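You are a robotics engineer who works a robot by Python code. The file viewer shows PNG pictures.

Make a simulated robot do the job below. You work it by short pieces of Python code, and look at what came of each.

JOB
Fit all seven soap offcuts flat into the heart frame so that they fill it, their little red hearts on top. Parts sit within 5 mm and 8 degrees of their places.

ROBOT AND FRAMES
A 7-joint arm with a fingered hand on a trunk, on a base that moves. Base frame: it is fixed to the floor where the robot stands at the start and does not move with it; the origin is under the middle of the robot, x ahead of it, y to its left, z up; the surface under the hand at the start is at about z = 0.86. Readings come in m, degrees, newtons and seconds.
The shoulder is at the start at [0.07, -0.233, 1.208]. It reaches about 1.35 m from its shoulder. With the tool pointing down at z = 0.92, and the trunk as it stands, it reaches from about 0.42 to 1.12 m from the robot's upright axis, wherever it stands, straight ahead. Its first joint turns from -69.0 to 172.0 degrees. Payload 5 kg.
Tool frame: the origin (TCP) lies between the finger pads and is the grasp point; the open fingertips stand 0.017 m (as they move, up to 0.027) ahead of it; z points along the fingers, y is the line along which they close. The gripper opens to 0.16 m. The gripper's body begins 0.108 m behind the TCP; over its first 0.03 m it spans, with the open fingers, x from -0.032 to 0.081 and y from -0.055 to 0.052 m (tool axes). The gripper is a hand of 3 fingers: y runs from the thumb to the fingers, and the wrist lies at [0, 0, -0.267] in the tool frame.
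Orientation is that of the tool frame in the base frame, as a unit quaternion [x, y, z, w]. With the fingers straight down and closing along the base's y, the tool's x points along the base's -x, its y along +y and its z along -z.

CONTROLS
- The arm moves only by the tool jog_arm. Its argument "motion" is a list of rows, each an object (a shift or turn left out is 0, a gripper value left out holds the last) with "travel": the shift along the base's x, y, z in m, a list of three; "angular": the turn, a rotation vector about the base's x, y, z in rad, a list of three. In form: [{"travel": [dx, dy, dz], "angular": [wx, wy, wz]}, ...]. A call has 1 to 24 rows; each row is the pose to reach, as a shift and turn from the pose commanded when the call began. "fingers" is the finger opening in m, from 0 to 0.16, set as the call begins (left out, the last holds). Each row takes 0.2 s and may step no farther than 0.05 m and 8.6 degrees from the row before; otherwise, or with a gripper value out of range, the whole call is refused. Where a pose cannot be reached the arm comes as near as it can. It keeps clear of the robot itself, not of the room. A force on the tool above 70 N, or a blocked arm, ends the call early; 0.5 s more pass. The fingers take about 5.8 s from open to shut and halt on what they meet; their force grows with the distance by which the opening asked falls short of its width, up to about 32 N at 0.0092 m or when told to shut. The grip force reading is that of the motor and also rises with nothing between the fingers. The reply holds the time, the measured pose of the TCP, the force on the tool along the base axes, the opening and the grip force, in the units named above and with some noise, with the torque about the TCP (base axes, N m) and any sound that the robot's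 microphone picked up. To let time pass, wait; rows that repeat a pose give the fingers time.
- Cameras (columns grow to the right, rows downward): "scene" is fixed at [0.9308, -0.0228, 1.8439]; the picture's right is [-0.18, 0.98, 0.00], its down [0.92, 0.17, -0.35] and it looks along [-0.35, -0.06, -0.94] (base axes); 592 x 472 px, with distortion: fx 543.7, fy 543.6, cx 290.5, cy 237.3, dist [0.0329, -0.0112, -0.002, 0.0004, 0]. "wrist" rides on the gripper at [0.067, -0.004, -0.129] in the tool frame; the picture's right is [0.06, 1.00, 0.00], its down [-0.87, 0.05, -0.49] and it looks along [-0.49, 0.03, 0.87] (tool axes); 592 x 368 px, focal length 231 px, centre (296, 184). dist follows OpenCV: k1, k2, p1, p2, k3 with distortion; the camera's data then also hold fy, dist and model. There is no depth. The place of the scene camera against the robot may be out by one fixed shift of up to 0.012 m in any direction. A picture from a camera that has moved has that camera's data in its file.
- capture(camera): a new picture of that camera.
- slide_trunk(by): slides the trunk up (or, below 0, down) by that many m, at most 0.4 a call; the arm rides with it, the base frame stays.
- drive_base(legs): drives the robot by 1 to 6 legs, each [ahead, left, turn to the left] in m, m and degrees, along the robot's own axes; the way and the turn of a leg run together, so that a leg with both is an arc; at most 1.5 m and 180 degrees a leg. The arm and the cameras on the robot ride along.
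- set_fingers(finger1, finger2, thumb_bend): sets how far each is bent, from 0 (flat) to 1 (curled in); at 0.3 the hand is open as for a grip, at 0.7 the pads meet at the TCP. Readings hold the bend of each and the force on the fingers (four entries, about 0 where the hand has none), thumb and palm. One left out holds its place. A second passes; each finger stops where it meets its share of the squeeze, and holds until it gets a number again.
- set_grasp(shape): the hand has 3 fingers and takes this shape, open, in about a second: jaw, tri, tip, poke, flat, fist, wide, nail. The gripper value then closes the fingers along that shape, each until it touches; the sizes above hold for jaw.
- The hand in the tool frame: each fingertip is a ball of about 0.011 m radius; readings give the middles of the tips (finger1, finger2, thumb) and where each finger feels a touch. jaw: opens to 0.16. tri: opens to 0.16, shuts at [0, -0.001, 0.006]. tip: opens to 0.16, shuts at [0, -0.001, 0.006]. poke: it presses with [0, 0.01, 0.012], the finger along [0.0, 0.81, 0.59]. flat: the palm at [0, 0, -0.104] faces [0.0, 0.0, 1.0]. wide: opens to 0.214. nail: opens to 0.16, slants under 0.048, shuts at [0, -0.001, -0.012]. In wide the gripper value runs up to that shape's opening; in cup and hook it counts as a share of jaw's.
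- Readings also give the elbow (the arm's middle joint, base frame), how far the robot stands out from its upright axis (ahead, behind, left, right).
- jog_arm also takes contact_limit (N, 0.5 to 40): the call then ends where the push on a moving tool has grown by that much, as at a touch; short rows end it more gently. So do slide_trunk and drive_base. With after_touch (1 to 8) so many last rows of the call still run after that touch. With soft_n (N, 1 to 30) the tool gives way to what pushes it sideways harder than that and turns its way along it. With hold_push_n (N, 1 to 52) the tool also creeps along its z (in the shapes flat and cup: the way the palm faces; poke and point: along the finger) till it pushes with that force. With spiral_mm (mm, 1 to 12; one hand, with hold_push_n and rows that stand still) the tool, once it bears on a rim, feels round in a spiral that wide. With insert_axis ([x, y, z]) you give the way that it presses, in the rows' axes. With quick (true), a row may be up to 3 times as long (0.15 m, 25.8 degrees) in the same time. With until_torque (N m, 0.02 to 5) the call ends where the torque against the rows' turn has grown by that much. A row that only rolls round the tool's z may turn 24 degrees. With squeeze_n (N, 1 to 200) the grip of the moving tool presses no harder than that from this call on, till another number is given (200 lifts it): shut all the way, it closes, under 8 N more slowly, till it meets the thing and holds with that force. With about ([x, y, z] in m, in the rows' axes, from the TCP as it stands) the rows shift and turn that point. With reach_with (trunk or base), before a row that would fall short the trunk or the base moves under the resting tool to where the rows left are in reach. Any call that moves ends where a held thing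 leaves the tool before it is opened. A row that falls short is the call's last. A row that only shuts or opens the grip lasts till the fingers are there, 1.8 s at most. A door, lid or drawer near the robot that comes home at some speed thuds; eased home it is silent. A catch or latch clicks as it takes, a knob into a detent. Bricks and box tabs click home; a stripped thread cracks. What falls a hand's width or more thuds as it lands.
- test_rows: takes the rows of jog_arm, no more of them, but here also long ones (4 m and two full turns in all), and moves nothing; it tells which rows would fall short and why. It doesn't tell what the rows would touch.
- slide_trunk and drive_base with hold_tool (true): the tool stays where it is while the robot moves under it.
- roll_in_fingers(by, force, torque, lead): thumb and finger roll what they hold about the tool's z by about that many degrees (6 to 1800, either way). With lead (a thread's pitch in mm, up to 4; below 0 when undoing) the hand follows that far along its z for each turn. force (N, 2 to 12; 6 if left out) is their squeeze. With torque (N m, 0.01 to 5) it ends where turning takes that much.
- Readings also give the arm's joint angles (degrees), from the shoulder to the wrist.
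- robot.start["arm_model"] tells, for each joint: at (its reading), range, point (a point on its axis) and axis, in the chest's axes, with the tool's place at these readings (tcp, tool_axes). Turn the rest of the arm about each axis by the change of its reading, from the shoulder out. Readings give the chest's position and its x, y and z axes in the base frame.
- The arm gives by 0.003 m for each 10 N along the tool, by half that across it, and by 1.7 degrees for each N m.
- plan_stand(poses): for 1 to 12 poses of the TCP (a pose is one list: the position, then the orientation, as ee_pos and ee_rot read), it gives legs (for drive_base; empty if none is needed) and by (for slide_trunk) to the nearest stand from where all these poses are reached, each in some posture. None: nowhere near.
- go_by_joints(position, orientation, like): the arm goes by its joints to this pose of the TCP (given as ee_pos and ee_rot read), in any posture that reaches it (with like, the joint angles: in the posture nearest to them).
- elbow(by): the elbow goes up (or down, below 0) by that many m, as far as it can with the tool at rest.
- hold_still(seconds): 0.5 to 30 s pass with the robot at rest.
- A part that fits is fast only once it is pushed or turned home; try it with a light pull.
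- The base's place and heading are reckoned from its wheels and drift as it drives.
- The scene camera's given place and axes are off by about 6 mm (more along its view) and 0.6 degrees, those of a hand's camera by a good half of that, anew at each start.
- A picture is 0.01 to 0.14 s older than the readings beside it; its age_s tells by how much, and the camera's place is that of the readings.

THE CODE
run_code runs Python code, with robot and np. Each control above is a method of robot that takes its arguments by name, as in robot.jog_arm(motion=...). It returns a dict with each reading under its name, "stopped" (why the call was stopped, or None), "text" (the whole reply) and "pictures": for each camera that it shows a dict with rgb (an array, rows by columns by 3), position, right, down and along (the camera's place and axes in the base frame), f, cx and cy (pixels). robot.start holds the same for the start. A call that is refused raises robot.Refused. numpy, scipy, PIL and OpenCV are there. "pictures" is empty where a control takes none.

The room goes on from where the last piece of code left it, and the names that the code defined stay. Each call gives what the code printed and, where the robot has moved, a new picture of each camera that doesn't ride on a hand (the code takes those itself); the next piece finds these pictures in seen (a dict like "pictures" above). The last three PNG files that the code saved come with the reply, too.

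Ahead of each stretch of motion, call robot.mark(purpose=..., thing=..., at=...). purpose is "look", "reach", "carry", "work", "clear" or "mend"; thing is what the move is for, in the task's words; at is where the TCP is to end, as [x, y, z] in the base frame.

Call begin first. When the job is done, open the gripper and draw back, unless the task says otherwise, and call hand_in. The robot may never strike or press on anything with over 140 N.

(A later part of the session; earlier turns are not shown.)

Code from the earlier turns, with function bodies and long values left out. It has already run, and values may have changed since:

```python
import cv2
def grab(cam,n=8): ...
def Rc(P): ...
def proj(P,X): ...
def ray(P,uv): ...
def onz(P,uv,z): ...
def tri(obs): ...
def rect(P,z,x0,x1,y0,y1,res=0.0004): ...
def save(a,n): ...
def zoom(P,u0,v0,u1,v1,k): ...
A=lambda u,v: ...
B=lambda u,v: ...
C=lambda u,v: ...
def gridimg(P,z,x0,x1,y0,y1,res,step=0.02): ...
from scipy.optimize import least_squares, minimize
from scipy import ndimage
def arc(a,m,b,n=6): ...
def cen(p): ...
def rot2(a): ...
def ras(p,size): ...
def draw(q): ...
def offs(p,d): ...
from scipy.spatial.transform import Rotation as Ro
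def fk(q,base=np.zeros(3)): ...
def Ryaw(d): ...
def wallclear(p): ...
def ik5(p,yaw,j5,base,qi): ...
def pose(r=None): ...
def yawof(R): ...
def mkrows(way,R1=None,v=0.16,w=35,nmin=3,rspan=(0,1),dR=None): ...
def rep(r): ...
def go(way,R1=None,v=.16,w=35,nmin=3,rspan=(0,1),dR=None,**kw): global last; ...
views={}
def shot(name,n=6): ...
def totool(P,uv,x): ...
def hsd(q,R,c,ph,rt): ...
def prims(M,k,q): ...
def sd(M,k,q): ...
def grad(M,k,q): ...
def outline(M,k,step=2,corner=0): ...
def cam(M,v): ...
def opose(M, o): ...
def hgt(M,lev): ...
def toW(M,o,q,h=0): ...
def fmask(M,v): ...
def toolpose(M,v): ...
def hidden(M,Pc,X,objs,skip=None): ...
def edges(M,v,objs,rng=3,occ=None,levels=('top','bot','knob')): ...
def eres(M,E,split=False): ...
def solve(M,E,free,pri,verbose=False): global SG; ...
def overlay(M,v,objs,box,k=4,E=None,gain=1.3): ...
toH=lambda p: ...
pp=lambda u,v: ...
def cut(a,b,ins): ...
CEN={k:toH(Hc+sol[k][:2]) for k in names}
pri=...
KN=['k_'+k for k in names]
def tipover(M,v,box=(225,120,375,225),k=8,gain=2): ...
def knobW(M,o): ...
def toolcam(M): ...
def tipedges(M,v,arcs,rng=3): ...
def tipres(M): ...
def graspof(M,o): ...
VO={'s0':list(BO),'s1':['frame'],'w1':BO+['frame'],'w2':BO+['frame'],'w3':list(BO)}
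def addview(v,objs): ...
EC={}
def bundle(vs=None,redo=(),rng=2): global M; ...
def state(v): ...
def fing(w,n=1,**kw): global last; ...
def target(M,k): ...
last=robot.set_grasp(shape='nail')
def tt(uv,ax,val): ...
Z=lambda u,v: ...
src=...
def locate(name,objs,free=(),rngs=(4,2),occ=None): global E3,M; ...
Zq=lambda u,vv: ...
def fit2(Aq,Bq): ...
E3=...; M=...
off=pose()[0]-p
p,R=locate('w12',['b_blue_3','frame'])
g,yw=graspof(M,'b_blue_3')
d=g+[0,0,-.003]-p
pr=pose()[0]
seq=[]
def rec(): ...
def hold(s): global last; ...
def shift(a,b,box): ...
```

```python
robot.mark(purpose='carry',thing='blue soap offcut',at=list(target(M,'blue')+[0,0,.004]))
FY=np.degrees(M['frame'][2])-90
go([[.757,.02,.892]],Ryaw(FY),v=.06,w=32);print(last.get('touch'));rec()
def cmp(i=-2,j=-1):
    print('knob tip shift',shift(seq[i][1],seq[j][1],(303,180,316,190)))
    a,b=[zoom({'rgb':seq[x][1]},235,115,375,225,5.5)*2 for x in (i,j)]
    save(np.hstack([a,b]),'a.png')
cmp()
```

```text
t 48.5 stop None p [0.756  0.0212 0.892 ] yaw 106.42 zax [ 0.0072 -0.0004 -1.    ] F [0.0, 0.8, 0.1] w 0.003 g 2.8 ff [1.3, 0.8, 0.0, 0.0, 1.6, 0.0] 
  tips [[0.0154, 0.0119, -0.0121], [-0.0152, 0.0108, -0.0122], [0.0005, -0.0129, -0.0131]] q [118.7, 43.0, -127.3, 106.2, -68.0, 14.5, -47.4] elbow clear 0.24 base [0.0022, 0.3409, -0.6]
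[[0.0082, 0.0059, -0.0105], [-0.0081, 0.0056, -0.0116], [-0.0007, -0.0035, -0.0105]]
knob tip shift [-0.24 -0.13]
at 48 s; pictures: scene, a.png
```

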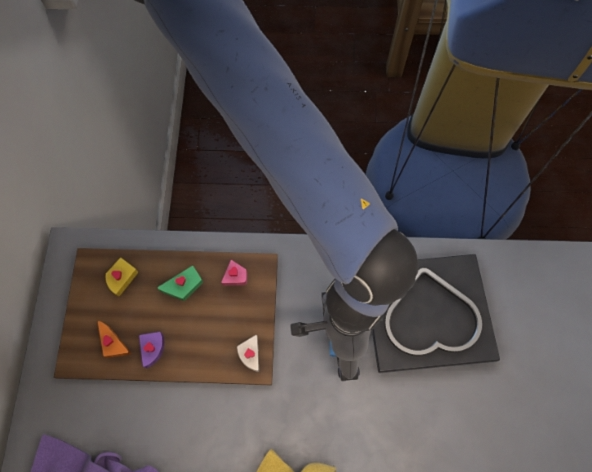

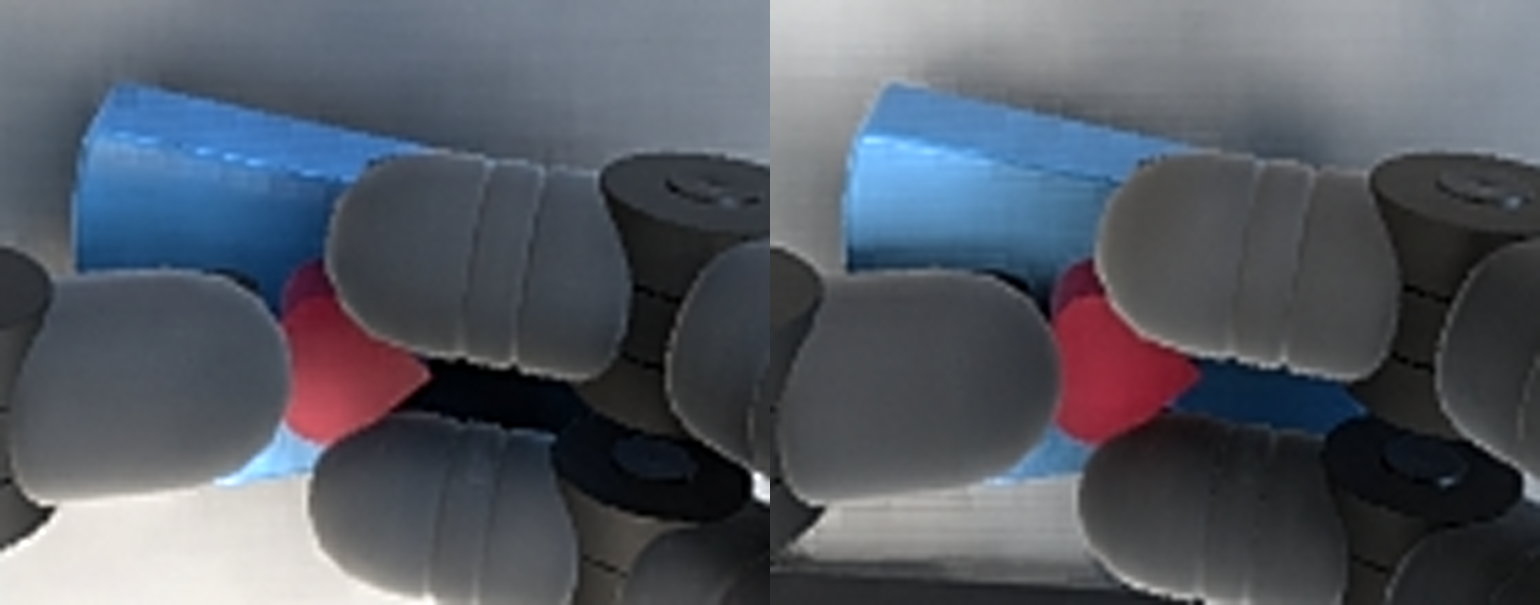

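```python
t=target(M,'blue');p=pose()[0]
go([[p[0]-.003,p[1]+.01,.922],[p[0]-.012,p[1]+.04,.925],[t[0]+.003,t[1]-.01,.925],[t[0],t[1],.918]],Ryaw(FY),v=.06)
print(last.get('touch'));rec();cmp()
locate('w14',['frame'],rngs=(6,3,2))
save(overlay(M,'w14',['frame'],(150,60,450,280),5,E3,1.5),'b.png')
```

```text
t 52.6 stop None p [0.723  0.1588 0.9177] yaw 105.69 zax [ 0.0016 -0.0012 -1.    ] F [-0.7, 0.2, -0.7] w 0.0026 g 2.7 ff [1.3, 0.7, 0.1, 0.1, 1.5, 0.0] 
  tips [[0.0149, 0.0108, -0.0117], [-0.0152, 0.0108, -0.0122], [-0.0001, -0.014, -0.0123]] q [117.7, 34.2, -120.8, 111.4, -68.6, 15.6, -32.1] elbow clear 0.31 base [0.0022, 0.3409, -0.6]
[[0.0086, 0.0058, -0.011], [-0.0079, 0.0048, -0.0107], [0.0004, -0.0034, -0.0111]]
knob tip shift [-0.34 -0.07]
n 330 median |r| px 0.455 >1px 0.10
n 326 median |r| px 0.424 >1px 0.07
n 319 median |r| px 0.388 >1px 0.02
tool by sight [724.4 157.9 917.4] yaw 105.77 zax [-0.0024  0.0013 -1.    ] | read [0.723  0.1588 0.9177] yaw 105.69 [ 0.0016 -0.0012 -1.    ] | v [-0.6153  0.5516  0.7811  0.0017  0.0015 -0.0024]
at 53 s; pictures: scene, a.png, b.png
```

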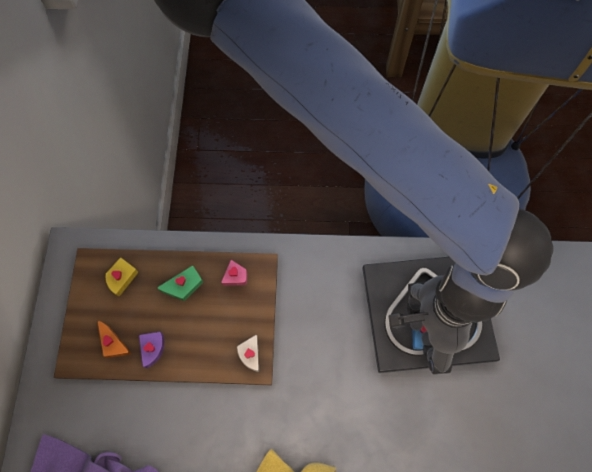

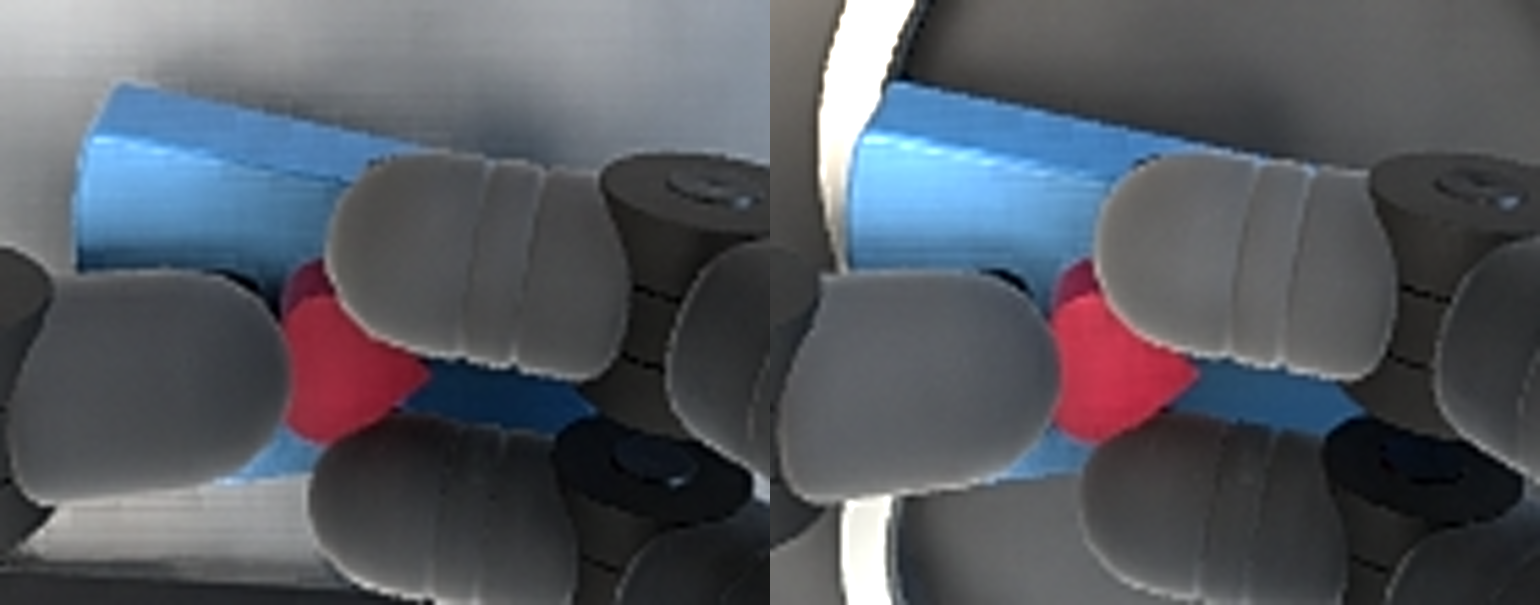

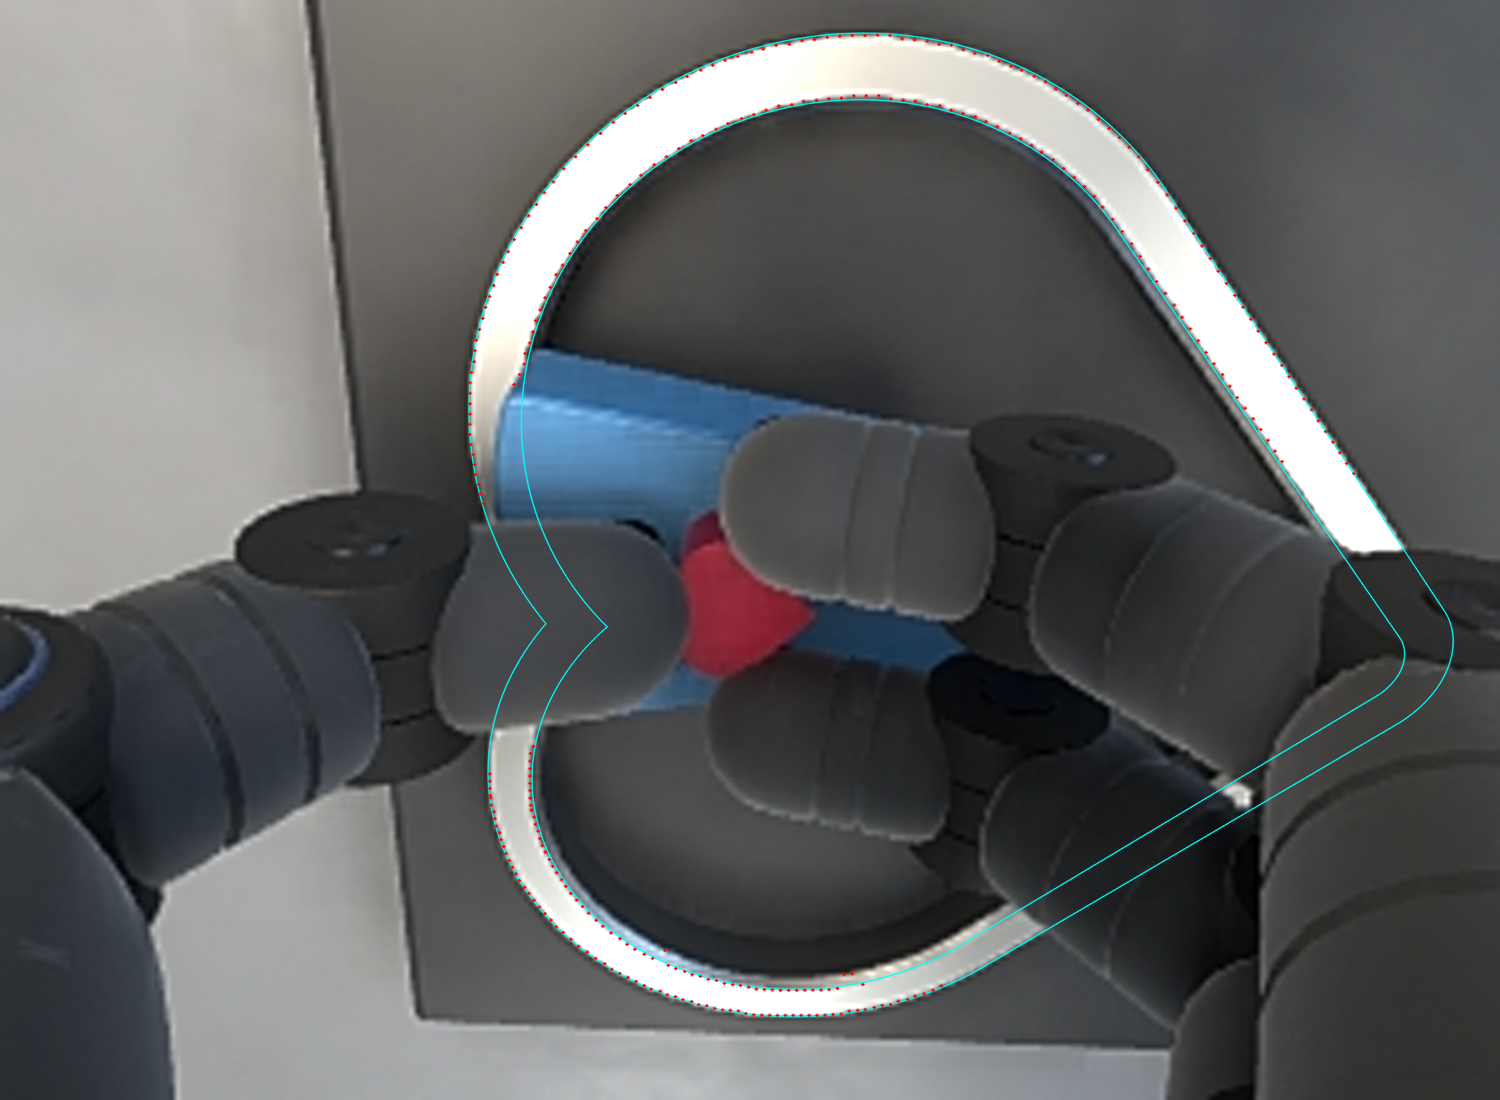

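```python
P=views['w14']
save(255*(zoom(P,235,60,430,175,7).clip(0,255)/255)**.6,'a.png');save(255*(zoom(P,240,195,365,270,11).clip(0,255)/255)**.6,'b.png')
save(255*(zoom(views['w12'],200,190,440,330,6).clip(0,255)/255)**.6,'c.png')
```

```text
at 53 s; pictures: a.png, b.png, c.png
```

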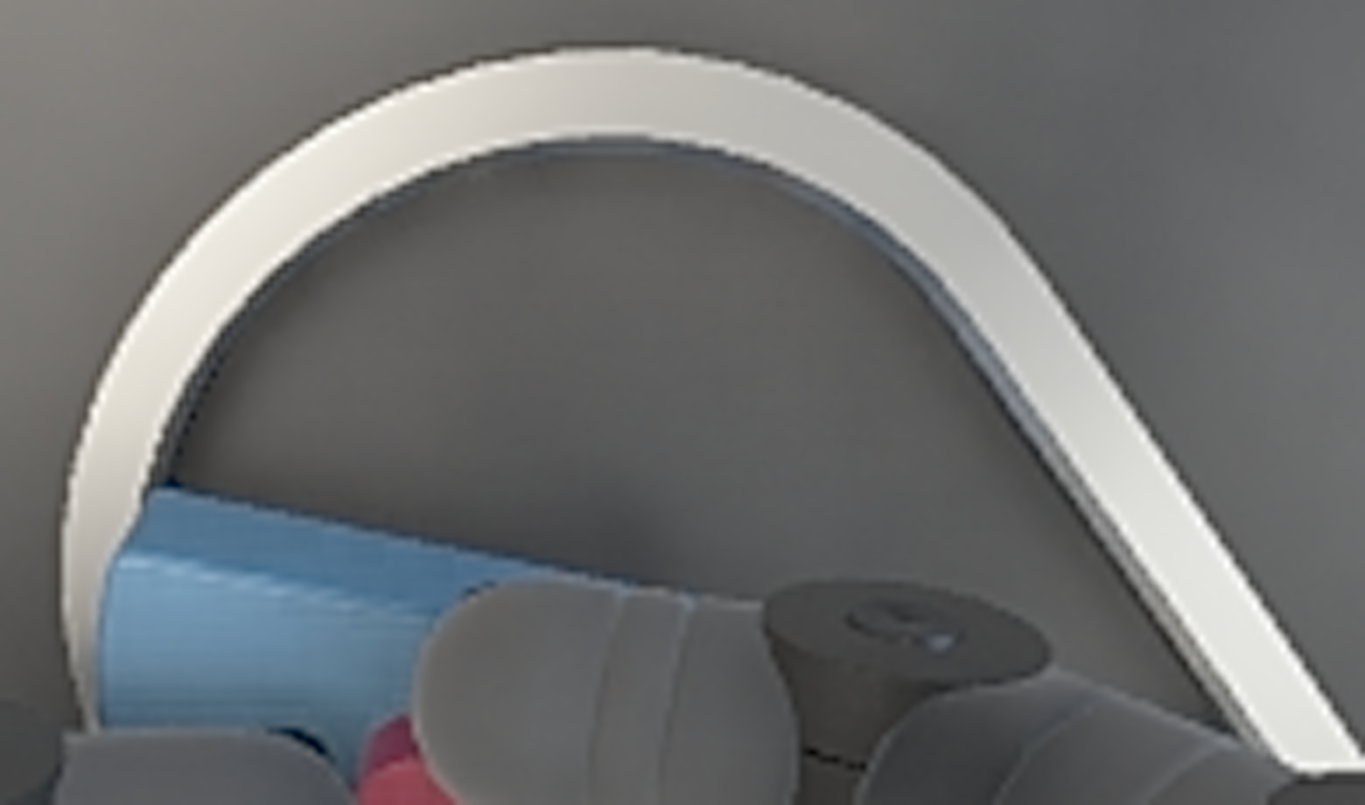

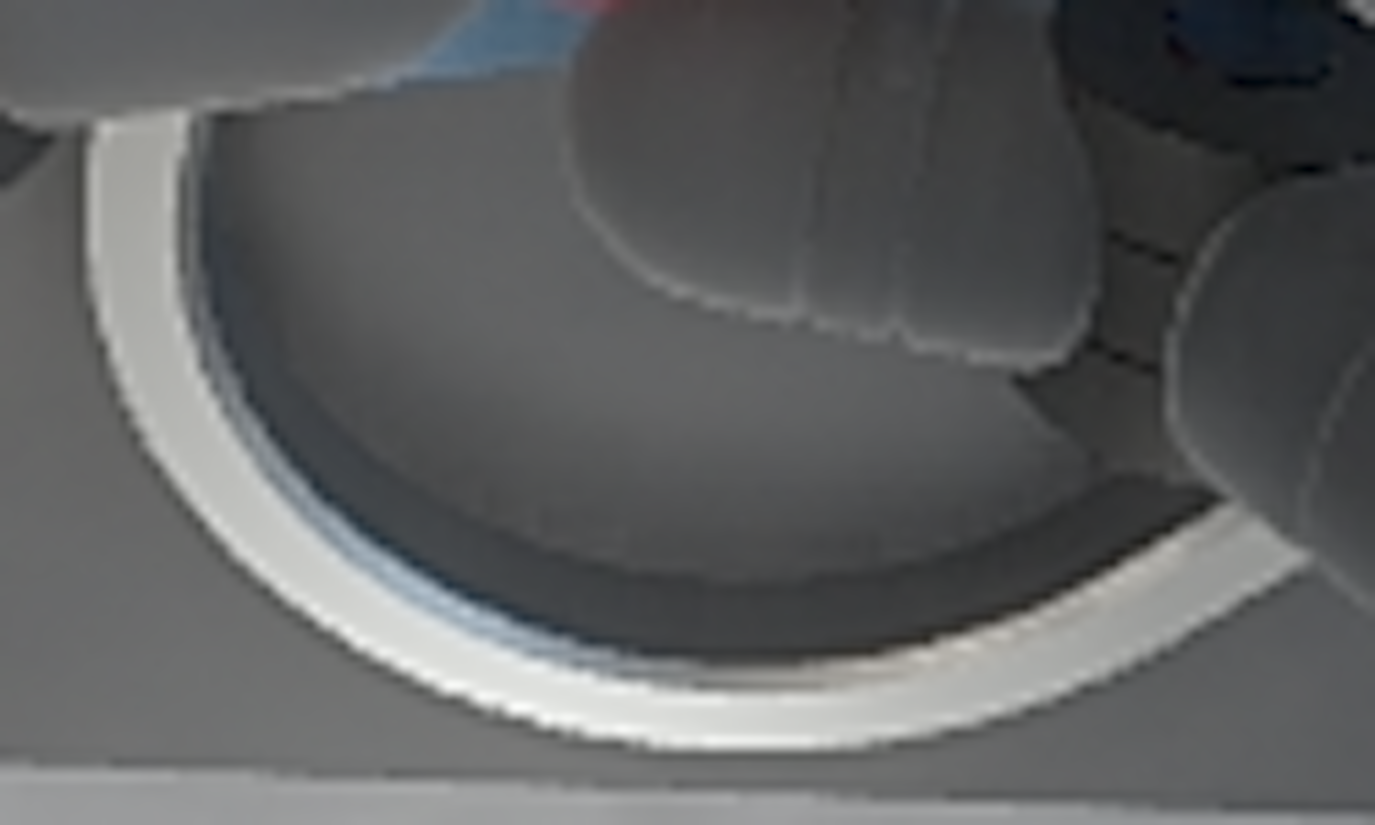

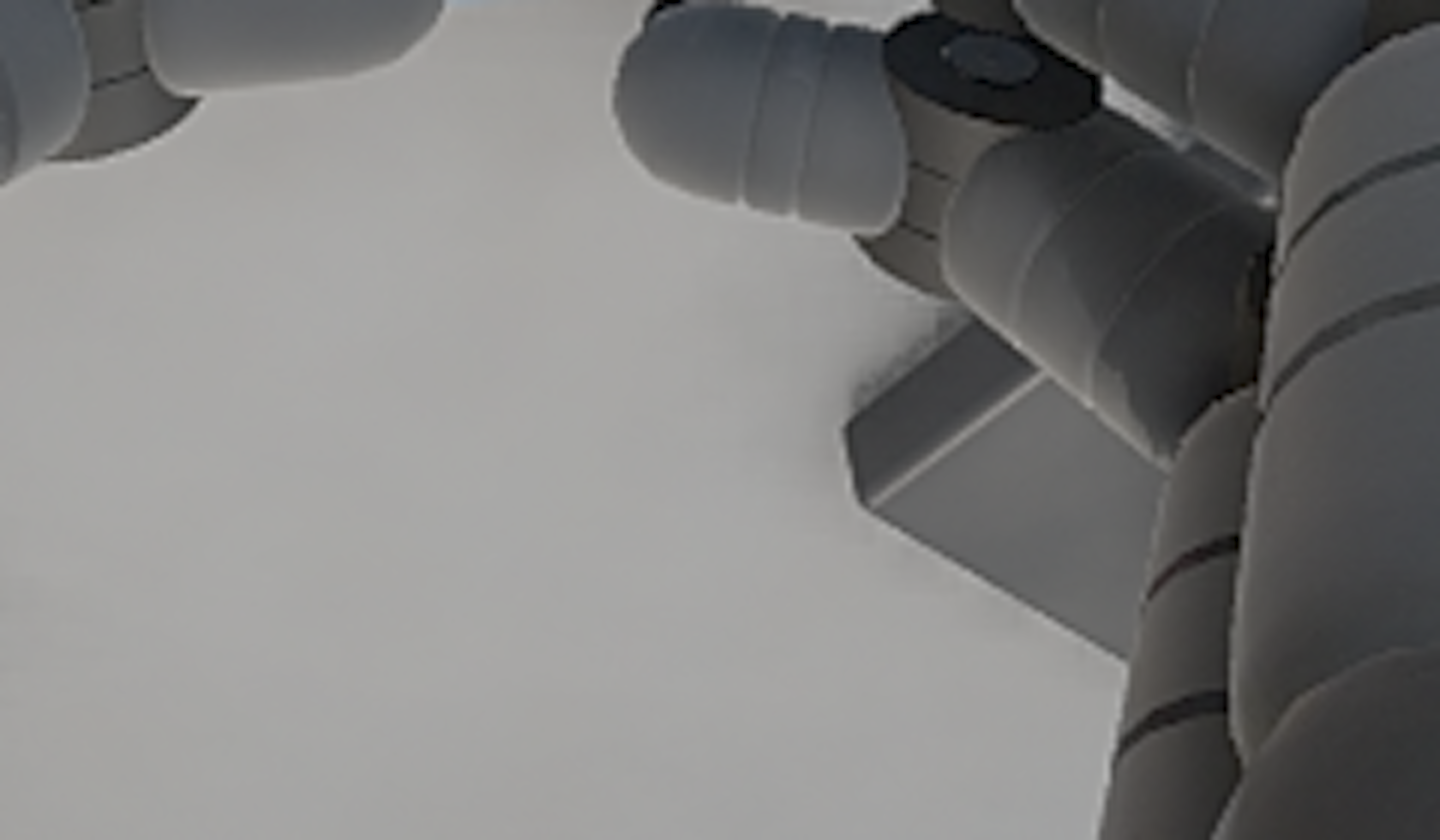

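```python
src=src.replace("            if face==1:","            if k=='fin': ok&=(sc>.9)&(side<5)&(Pc['position'][2]<1100)\n            if face==1:")
src=src.replace("if 'bot' in levels and o[0]=='b'","if 'bot' in levels and o[0] in 'bh'")
exec(src)
pri['bias']=(np.zeros(2),.2)
M['h_blue']=np.r_[toW(M,'frame',CEN['blue'])[:2],M['frame'][2],918.5,0,0]
OCC={'w14':['frame','h_blue']}
def bundle(vs=None,redo=(),rng=2):
    global M
    vs=vs or list(VO)
    for v in vs:
        if v not in EC or v in redo or redo=='all': EC[v]=edges(M,v,VO[v],rng,OCC.get(v))
    E=sum((EC[v] for v in vs),[]);objs=sorted(set(e['o'] for e in E))
    M=solve(M,E,['z','cs','cw','rad','heart','wall','gap','cuts','h','knob','bias','tilt']+objs+KN+['v_'+v for v in vs if 'v_'+v in M],pri,True)
    for k in ['z','cw','heart','wall','gap','h','knob','bias','frame','tilt']: print(' ',k,M[k].round(4),SG[k].round(3))
bundle(redo='all');bundle(redo='all')
Pc=cam(M,'w14');Rf,tf=opose(M,'frame')
Za=lambda u,v:[235+(u+.5)/7-.5,60+(v+.5)/7-.5];Zb=lambda u,v:[240+(u+.5)/11-.5,195+(v+.5)/11-.5]
ch=np.array([Za(*x) for x in [(620,155),(820,212),(400,207),(1040,455),(1180,660)]]+[Zb(*x) for x in [(420,565),(760,665),(1000,627),(1150,555),(205,250)]]);fl=np.array([Zb(*x) for x in [(760,580),(560,545),(1000,540),(400,470)]])
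for d in (1,1.5,2,3): print('cham',d,sd(M,'fin',((onz(Pc,ch,tf[2]-d)-tf)@Rf)[:,:2]).round(1))
for d in (10,12,13,14): print('floor',d,sd(M,'fin',((onz(Pc,fl,tf[2]-d)-tf)@Rf)[:,:2]).round(1))
print(M['b_blue_3'],tf)
```

```text
n 4657 median |r| px 0.058 >1px 0.00
  z [887.4501 893.453  886.5   ] [  0.642   0.642 100.   ]
  cw [ 3.0572  1.6926 -1.3254 -0.0018  0.0026  0.0001] [0.293 0.268 0.435 0.001 0.001 0.001]
  heart [46.0298 31.0668  0.7851  8.4027] [0.105 0.094 0.001 0.308]
  wall [6.7389] [0.055]
  gap [2.5653 0.728 ] [0.139 0.081]
  h [18.7186 10.2774 10.    ] [  0.083   0.206 100.   ]
  knob [5.2292 3.5405 0.7514] [0.098 0.108 0.018]
  bias [0.0102 0.0701] [0.032 0.03 ]
  frame [699.8058 175.157    3.4196] [0.471 0.584 0.002]
  tilt [-0.0005 -0.0008] [0.001 0.001]
n 4651 median |r| px 0.059 >1px 0.00
  z [887.4406 893.4096 886.5   ] [  0.641   0.643 100.   ]
  cw [ 3.0454  1.6802 -1.3235 -0.0018  0.0027  0.0001] [0.293 0.269 0.435 0.001 0.001 0.001]
  heart [46.0363 31.0724  0.7851  8.4315] [0.105 0.094 0.001 0.28 ]
  wall [6.7404] [0.055]
  gap [2.559 0.732] [0.14  0.081]
  h [18.703 10.31  10.   ] [  0.084   0.206 100.   ]
  knob [5.2129 3.5509 0.7494] [0.098 0.108 0.018]
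  bias [0.0077 0.0684] [0.032 0.03 ]
  frame [699.8047 175.1837   3.4195] [0.472 0.584 0.002]
  tilt [-0.0005 -0.0008] [0.001 0.001]
cham 1 [1.6 1.9 1.9 1.8 2.2 3.2 2.5 2.1 1.7 2. ]
cham 1.5 [1.7 1.9 2.  1.8 2.1 2.8 2.  1.6 1.3 2. ]
cham 2 [1.7 1.9 2.  1.7 2.1 2.4 1.5 1.1 0.8 1.9]
cham 3 [ 1.8  1.9  2.2  1.6  2.   1.5  0.4  0.1 -0.1  1.7]
floor 10 [3.5 4.  2.6 3.2]
floor 12 [1.5 2.1 0.7 1.7]
floor 13 [ 0.5  1.2 -0.2  1. ]
floor 14 [-0.5  0.3 -1.2  0.3]
[766.47888215 -19.57878905   2.45052678 878.14088407   0.00000132  -0.00000067] [699.8046509  175.18367717 893.30999082]
at 53 s; pictures: none, as the robot has not moved
```

```python
from scipy.spatial import ConvexHull
M['h'][2]=12;M['z'][2]=M['z'][1]-12+M['h'][0];CH=1.75
R0h=np.array([[0,1,0],[1,0,0],[0,0,-1.]])  # heart a,b,up -> tool
HT=np.array([[15,11.2,-12],[-15,11.2,-12],[0,-13.2,-13.2]])
def hmask(tips=HT,mg=1.5):
    Pc=toolcam(M);m=np.zeros((368*4,592*4),np.uint8)
    for i,tp in enumerate(tips):
        s=np.sign(tp[1]);r=(10.2,10.2,11.4)[i];ch=[(tp,r),(np.array([tp[0],tp[1]+s*12,-18.5]),r+.6),(np.array([tp[0],tp[1]+s*23,-25]),r+5.5),(np.array([tp[0],s*58,-60]),22),(np.array([tp[0],s*48,-95]),22)]
        for (a,ra),(b,rb) in zip(ch[:-1],ch[1:]):
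            for u in np.linspace(0,1,12):
                X=a+(b-a)*u;d=(X-Pc['position'])@Pc['along'];uv=(proj(Pc,X)+.5)*4-.5
                cv2.circle(m,(int(round(uv[0])),int(round(uv[1]))),int(((ra+(rb-ra)*u)*Pc['f']/d+mg)*4),1,-1)
    return m[2::4,2::4]
def hT(k,x):
    # x: knob top origin in tool (3), rotvec in tool (3) -> R,t from heart coords to tool
    R=Ro.from_rotvec(x[3:]).as_matrix()@R0h;return R,x[:3]-R@np.r_[M['k_'+k][:2],M['h'][1]]
def sharp(k):
    q=outline(M,k,1)[0];pi=prims(M,k,q).argmax(0);out=[]
    for i in range(len(q)):
        out.append(q[i]);j=(i+1)%len(q)
        if pi[i]!=pi[j]:
            c=least_squares(lambda z:prims(M,k,z)[[pi[i],pi[j]]],(q[i]+q[j])/2).x
            if np.linalg.norm(c-q[i])<3: out.append(c)
    out=np.array(out);return out[sd(M,k,out)<.02]
HX0=np.array([0,1.8,-11.2,0,0,0]);HS=np.array([.7,.7,.6,.04,.04,.15])
def inhand(k,v,x=None,rngs=(4,2.5,1.5,1.5),neartop=.4,show='a.png',gam=.7):
    Pc=toolcam(M);im=views[v]['rgb'].astype(np.float32);fm=hmask();x=HX0.copy() if x is None else x.copy()
    qs=sharp(k);V=np.r_[np.c_[qs,np.zeros(len(qs))],np.c_[qs,np.full(len(qs),-M['h'][0])]]
    q,n=outline(M,k,2,4);qk,nk=outline(M,'k_'+k,1,2)
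    for rng in rngs:
        R,t=hT(k,x);c=(Pc['position']-t)@R;pj=lambda X,R=R,t=t:proj(Pc,X@R.T+t)
        hv=ConvexHull(pj(V)).vertices;Vh=V[np.r_[hv,hv[0]]];s=np.r_[0,np.cumsum(np.linalg.norm(np.diff(pj(Vh),axis=0),axis=1))]
        I=lambda ss:np.stack([np.interp(ss%s[-1],s,Vh[:,j]) for j in range(3)],-1);ss=np.arange(0,s[-1],1.5)
        X=I(ss);t1=pj(I(ss+2.5))-pj(X);t0=pj(X)-pj(I(ss-2.5));ok=(t1*t0).sum(1)>.95*6.25;T=(t1+t0)[ok];X=X[ok];Wt=np.ones(len(X))
        f=((c[:2]-q)*n).sum(1)>20;X2=np.c_[q,np.zeros(len(q))][f];T2=pj(X2+np.c_[-n[f,1],n[f,0],0*n[f,0]]*.1)-pj(X2)
        X=np.r_[X,X2];T=np.r_[T,T2];Wt=np.r_[Wt,np.full(len(X2),neartop)]
        hid=np.zeros(len(X),bool)
        for h in np.linspace(0,M['h'][1],4): hid|=sd(M,'k_'+k,X[:,:2]+(c[:2]-X[:,:2])*((h-X[:,2])/(c[2]-X[:,2]))[:,None])<1.5
        X,T,Wt=X[~hid],T[~hid],Wt[~hid]
        for h,f,w in ((M['h'][1],np.ones(len(qk),bool),.6),(0,((c[:2]-qk)*nk).sum(1)>15,.4)):
            X2=np.c_[qk,np.full(len(qk),h)][f];X=np.r_[X,X2];T=np.r_[T,pj(X2+np.c_[-nk[f,1],nk[f,0],0*nk[f,0]]*.1)-pj(X2)];Wt=np.r_[Wt,np.full(len(X2),w)]
        uv=pj(X);ui=np.round(uv).astype(int);ok=fm[ui[:,1],ui[:,0]]==0;X,T,Wt,uv=X[ok],T[ok],Wt[ok],uv[ok]
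        nn=T[:,::-1]*[-1,1];nn/=np.linalg.norm(nn,axis=1)[:,None]
        ts=np.arange(-rng-2,rng+2.01,.1);S=uv[:,None]+nn[:,None]*ts[None,:,None]
        pr=np.mean([np.stack([ndimage.map_coordinates(im[...,ch],[S[...,1]+j*nn[:,None,0],S[...,0]-j*nn[:,None,1]],order=1) for ch in range(3)],-1) for j in (-.8,0,.8)],0)
        g=np.linalg.norm(ndimage.gaussian_filter1d(pr,5,axis=1,order=1)*10,axis=2)
        gw=g*np.exp(-.5*(ts/rng)**2)*(g>=np.roll(g,1,1))*(g>=np.roll(g,-1,1))*(np.abs(ts)<=rng);j=gw.argmax(1);ok=gw.max(1)>7
        m=(uv+nn*ts[j][:,None])[ok];X,nn,Wt=X[ok],nn[ok],Wt[ok]
        def rs(x):
            R,t=hT(k,x);return ((proj(Pc,X@R.T+t)-m)*nn).sum(1)
        def ff(x):
            r=rs(x);s_=max(.4,rng/4);return np.r_[Wt*np.sign(r)*s_*np.sqrt(np.log1p((r/s_)**2))/.6,(x-HX0)/HS]
        o=least_squares(ff,x,x_scale=HS);x=o.x
    sg=np.sqrt(np.diag(np.linalg.inv(o.jac.T@o.jac)))
    print('in hand',x[:3].round(2),np.degrees(x[3:]).round(2),'+-',sg[:3].round(2),np.degrees(sg[3:]).round(2),'n',len(X),'med %.2f'%np.median(np.abs(rs(x))))
    if show:
        box=np.array((215,105,385,240));kk=7;img=(255*(zoom(views[v],*box,kk).clip(0,255)/255)**gam).astype(np.uint8).copy();f=lambda uv:np.round(((uv-box[:2]+.5)*kk-.5)*16).astype(np.int32);R,t=hT(k,x)
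        for Y in (V[:len(qs)],V[len(qs):],np.c_[outline(M,'k_'+k,1)[0],np.full(len(outline(M,'k_'+k,1)[0]),M['h'][1])]): cv2.polylines(img,[f(proj(Pc,Y@R.T+t))],True,(0,255,255),1,cv2.LINE_AA,4)
        for p in f(m): cv2.circle(img,tuple(int(a) for a in p),24,(255,0,0),-1,cv2.LINE_AA,4)
        save(img,show)
    return x
for i in (0,1,3,4):
    views['q%d'%i]={'rgb':seq[i][1]};inhand('blue','q%d'%i,show='b.png' if i==0 else None)
hx=inhand('blue','w14')
```

```text
in hand [ -0.09   1.72 -11.59] [-0.26 -0.2  -0.5 ] +- [0.26 0.26 0.39] [1.22 0.49 0.54] n 115 med 0.18
in hand [  0.     1.98 -11.57] [-0.43  0.08 -1.96] +- [0.28 0.24 0.39] [1.11 0.56 0.46] n 118 med 0.17
in hand [ -0.07   1.78 -11.12] [-0.78 -1.58 -1.27] +- [0.26 0.24 0.43] [1.08 0.48 0.53] n 115 med 0.19
in hand [  0.03   1.91 -11.28] [-0.83 -1.78 -1.57] +- [0.24 0.26 0.37] [1.22 0.47 0.57] n 116 med 0.19
in hand [  0.14   1.89 -11.36] [-1.99 -1.17 -2.01] +- [0.26 0.26 0.43] [1.17 0.49 0.54] n 115 med 0.19
at 53 s; pictures: b.png, a.png
```

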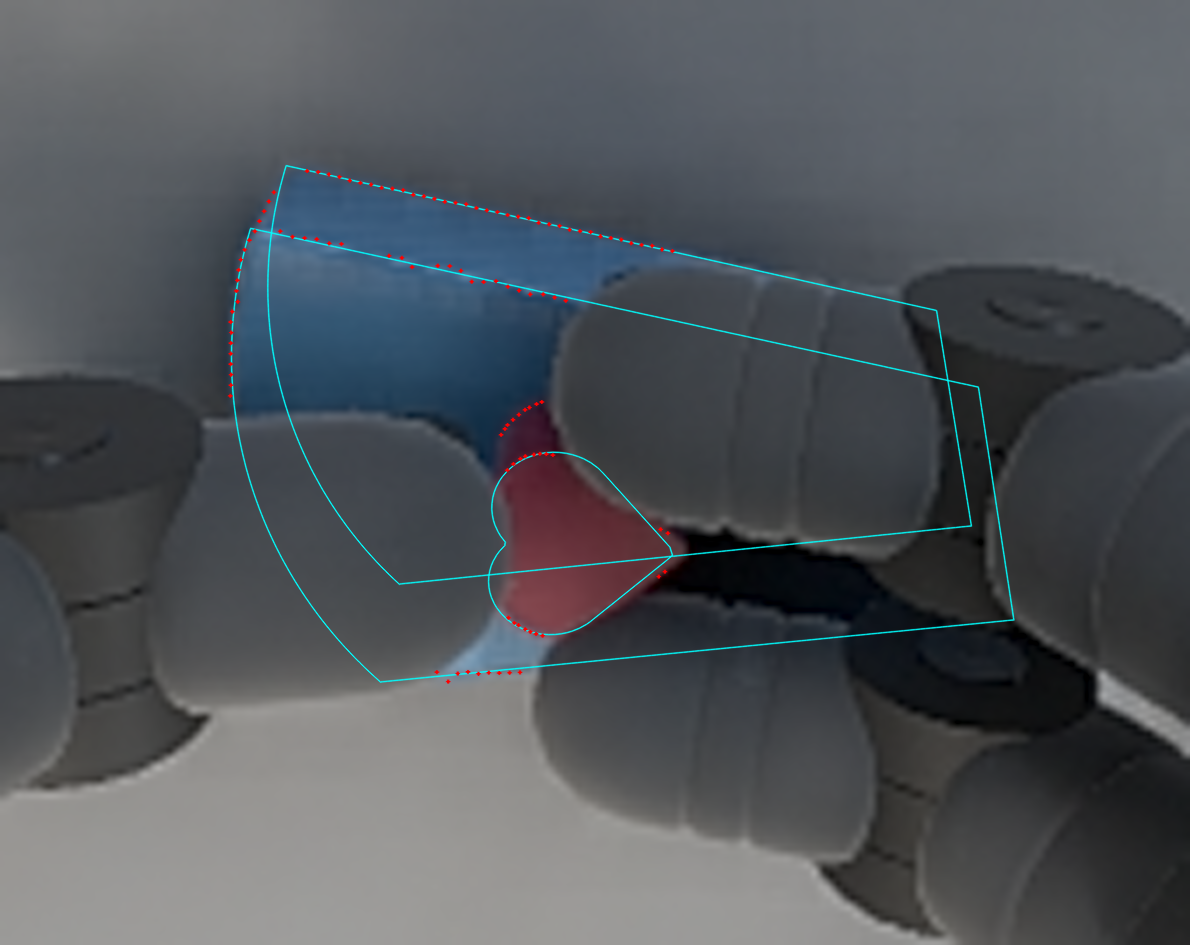

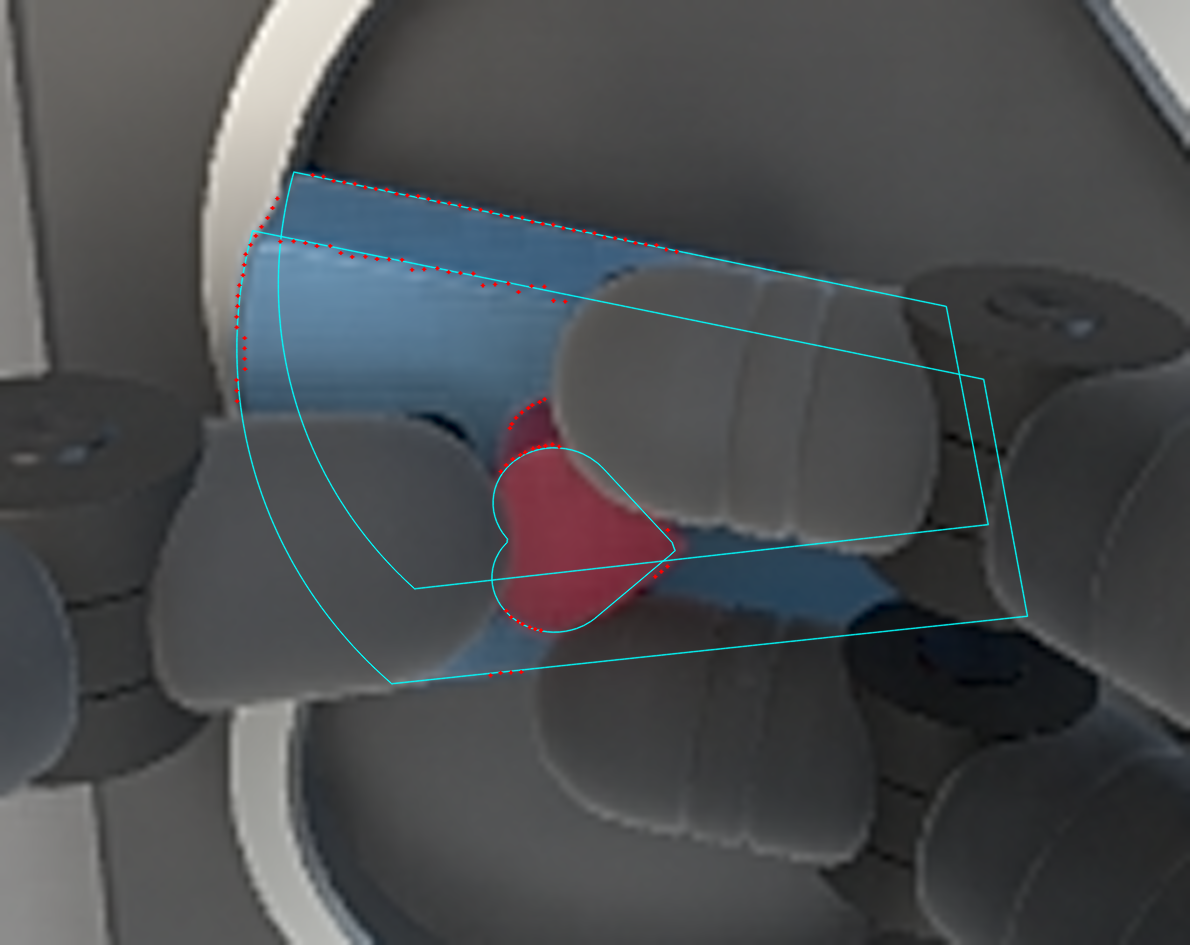

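```python
M['knob'][2]=.8;pri['knob']=(M['knob'].copy(),np.array([1,1,.002]));bundle()
HX0=np.array([0,1.8,-11.4,0,0,0]);HS=np.array([.5,.5,.4,.025,.035,.15])
def rel(k,v,hx):
    # held piece in frame coordinates
    p,Rt=toolpose(M,v);R,t=hT(k,hx);Rw=Rt.as_matrix()@R;tw=Rt.apply(t)+p;Rf,tf=opose(M,'frame')
    Rr=Rf.T@Rw;tr=Rf.T@(tw-tf);cb=Rr@np.r_[CEN[k],-M['h'][0]]+tr;rv=Ro.from_matrix(Rr).as_rotvec()
    top=Rw@np.r_[CEN[k],0]+tw;M['h_'+k]=np.r_[top[:2],np.arctan2(Rw[1,0],Rw[0,0]),top[2],0,0]
    print(k,'bottom off (a,b)',(cb[:2]-CEN[k]).round(2),'above floor %.2f'%(cb[2]+M['h'][2]),'tilt/yaw deg',np.degrees(rv).round(2))
    return cb,rv,Rf.T@(p-tf)
def corr(k,v,hx,goal,hz,lev=.7):
    cb,rv,pt=rel(k,v,hx);Rf,tf=opose(M,'frame');dr=np.r_[-rv[:2]*lev,np.radians(goal[2])-rv[2]]
    new=np.r_[CEN[k]+goal[:2],hz-M['h'][2]]+Ro.from_rotvec(dr).apply(pt-cb)
    return Rf@(new-pt)/1000,Rf@dr
hx=inhand('blue','w14',show=None)
d,dr=corr('blue','w14',hx,[.7,0,0],3);print(d,np.degrees(dr));pr=pose()[0]
go([pr+d*[1,1,.3],pr+d],dR=dr,rspan=(0,.5),v=.02,contact_limit=2.5)
PL=[]
def look(name,k,hx0):
    global hx
    locate(name,['frame']+PL,rngs=(3,2),occ=['frame','h_'+k]+PL);OCC[name]=['frame','h_'+k]+PL
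    hx=inhand(k,name,hx0);rel(k,name,hx)
    EC[name]=edges(M,name,VO[name],2,OCC[name])
M['h_blue'][3]+=d[2]*1000
look('w15','blue',hx)
```

```text
n 4651 median |r| px 0.059 >1px 0.00
  z [887.4454 893.4018 900.1126] [  0.641   0.643 100.   ]
  cw [ 3.0508  1.6793 -1.3253 -0.0018  0.0027  0.0001] [0.293 0.269 0.435 0.001 0.001 0.001]
  heart [46.0362 31.0719  0.7851  8.4343] [0.105 0.094 0.001 0.28 ]
  wall [6.74] [0.055]
  gap [2.5604 0.7313] [0.14  0.081]
  h [18.7028 10.3244 12.    ] [  0.084   0.207 100.   ]
  knob [5.0767 3.6555 0.7995] [0.087 0.102 0.002]
  bias [0.0081 0.0684] [0.032 0.03 ]
  frame [699.8065 175.1849   3.4195] [0.472 0.584 0.002]
  tilt [-0.0005 -0.0008] [0.001 0.001]
in hand [  0.14   2.02 -11.57] [-0.86 -0.94 -1.67] +- [0.22 0.21 0.3 ] [1.01 0.5  0.49] n 121 med 0.18
blue bottom off (a,b) [-0.91  1.53] above floor 19.16 tilt/yaw deg [-1.21 -1.    1.35]
[-0.0021831   0.0011032  -0.01611054] [-0.62207357 -0.9085172  -1.35277425]
t 54.1 stop None p [0.7211 0.1586 0.9021] yaw 104.38 zax [ 0.0098 -0.0102 -0.9999] F [-0.1, 0.0, -0.5] w 0.0017 g 2.5 ff [1.9, 1.0, 0.0, 0.0, 2.2, 0.1] 
  tips [[0.0149, 0.0108, -0.0117], [-0.0157, 0.0114, -0.0115], [-0.0001, -0.0125, -0.0131]] q [117.0, 33.8, -121.6, 112.1, -67.7, 13.8, -29.9] elbow clear 0.31 base [0.0022, 0.3409, -0.6]
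n 275 median |r| px 0.095 >1px 0.00
n 273 median |r| px 0.088 >1px 0.00
tool by sight [721.3 158.7 902.3] yaw 104.33 zax [ 0.0062 -0.0071 -1.    ] | read [0.7211 0.1586 0.9021] yaw 104.38 [ 0.0098 -0.0102 -0.9999] | v [ 0.358  -0.242  -0.5862 -0.0007  0.     -0.0002]
in hand [  0.18   1.99 -11.45] [ 0.18  0.05 -2.28] +- [0.2  0.19 0.29] [0.88 0.41 0.37] n 132 med 0.10
blue bottom off (a,b) [0.97 0.32] above floor 3.41 tilt/yaw deg [0.5  0.37 0.69]
at 54 s; pictures: scene, a.png
```

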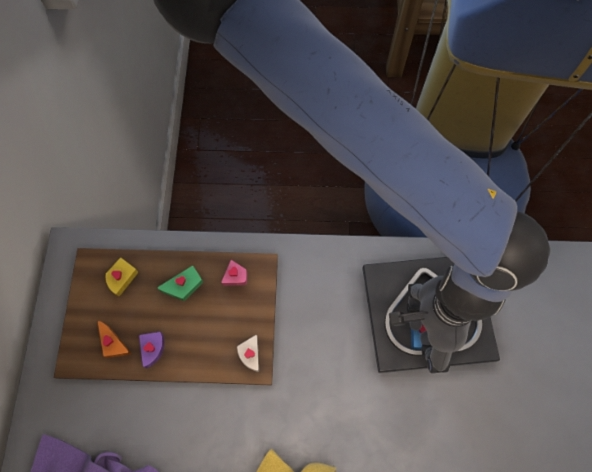

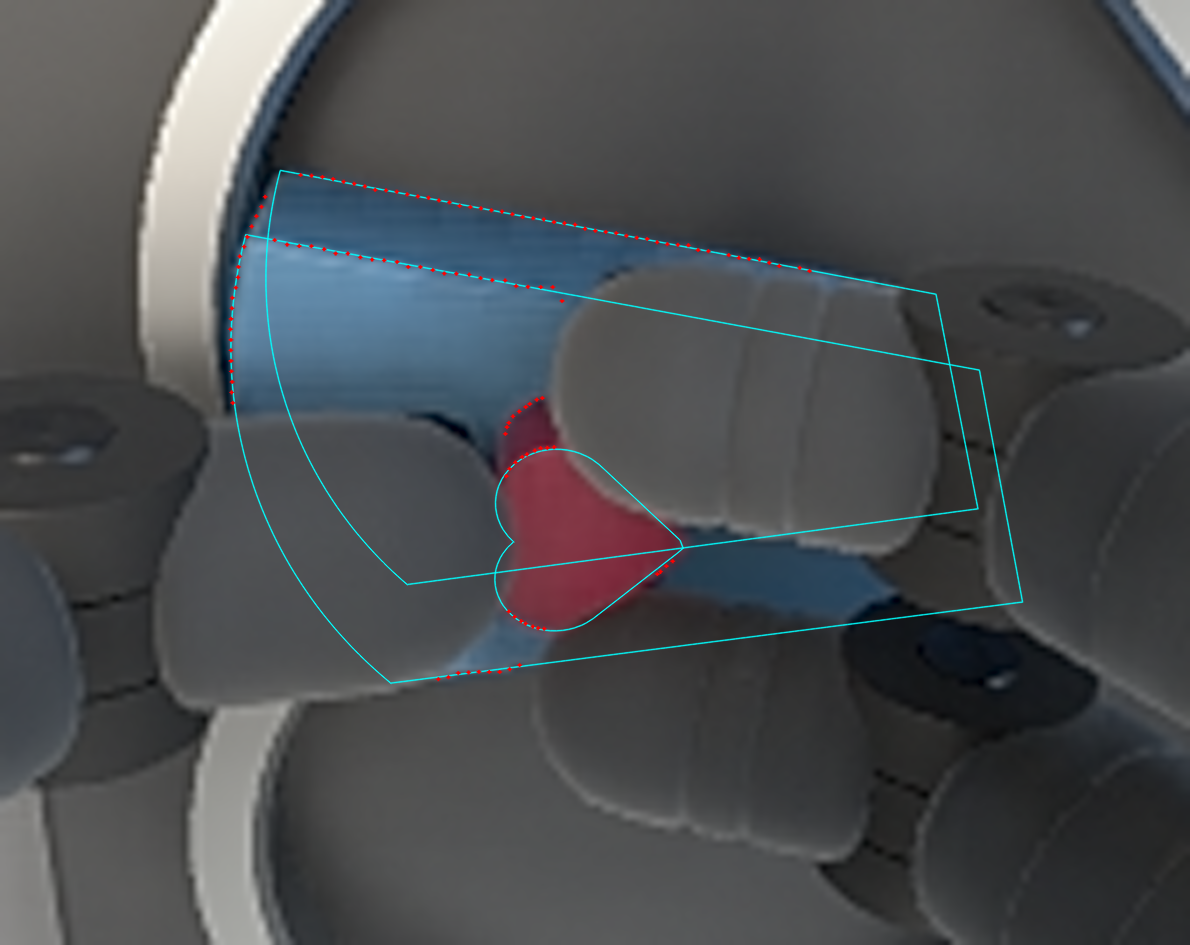

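```python
d,dr=corr('blue','w15',hx,[-.4,0,0],-.4,lev=.5);pr=pose()[0]
go([pr+d*[1,1,.5],pr+d],dR=dr,rspan=(0,.6),v=.01,contact_limit=2.5)
look('w16','blue',hx)
```

```text
blue bottom off (a,b) [0.97 0.32] above floor 3.41 tilt/yaw deg [0.5  0.37 0.69]
t 55.3 stop stopped in row 3: the force on the tool changed by as much as was asked; the commanded pose now lies on the row's line, as far along as the tool got p [0.7234 0.1589 0.9001] yaw 103.90 zax [ 0.0123 -0.0071 -0.9999] F [-1.0, -0.9, -1.4] w 0.0025 g 3.5 ff [3.0, 1.2, 0.0, 0.1, 2.2, 0.1] 
  tips [[0.0149, 0.0108, -0.0117], [-0.0142, 0.0104, -0.0124], [-0.0001, -0.0125, -0.0131]] q [116.7, 33.9, -121.5, 112.0, -67.6, 13.4, -29.4] elbow clear 0.31 base [0.0022, 0.3409, -0.6]
n 287 median |r| px 0.094 >1px 0.00
n 286 median |r| px 0.086 >1px 0.00
tool by sight [723.1 158.9 900.3] yaw 103.72 zax [ 0.0108 -0.0029 -0.9999] | read [0.7234 0.1589 0.9001] yaw 103.90 [ 0.0123 -0.0071 -0.9999] | v [ 0.8738 -0.4276 -0.6092 -0.0001  0.0003  0.0004]
in hand [  0.18   1.85 -11.65] [-0.4  -0.52 -3.01] +- [0.2  0.21 0.31] [0.95 0.41 0.38] n 129 med 0.19
blue bottom off (a,b) [-0.8   0.25] above floor 1.59 tilt/yaw deg [-0.23  0.12  0.8 ]
at 55 s; pictures: scene, a.png
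```

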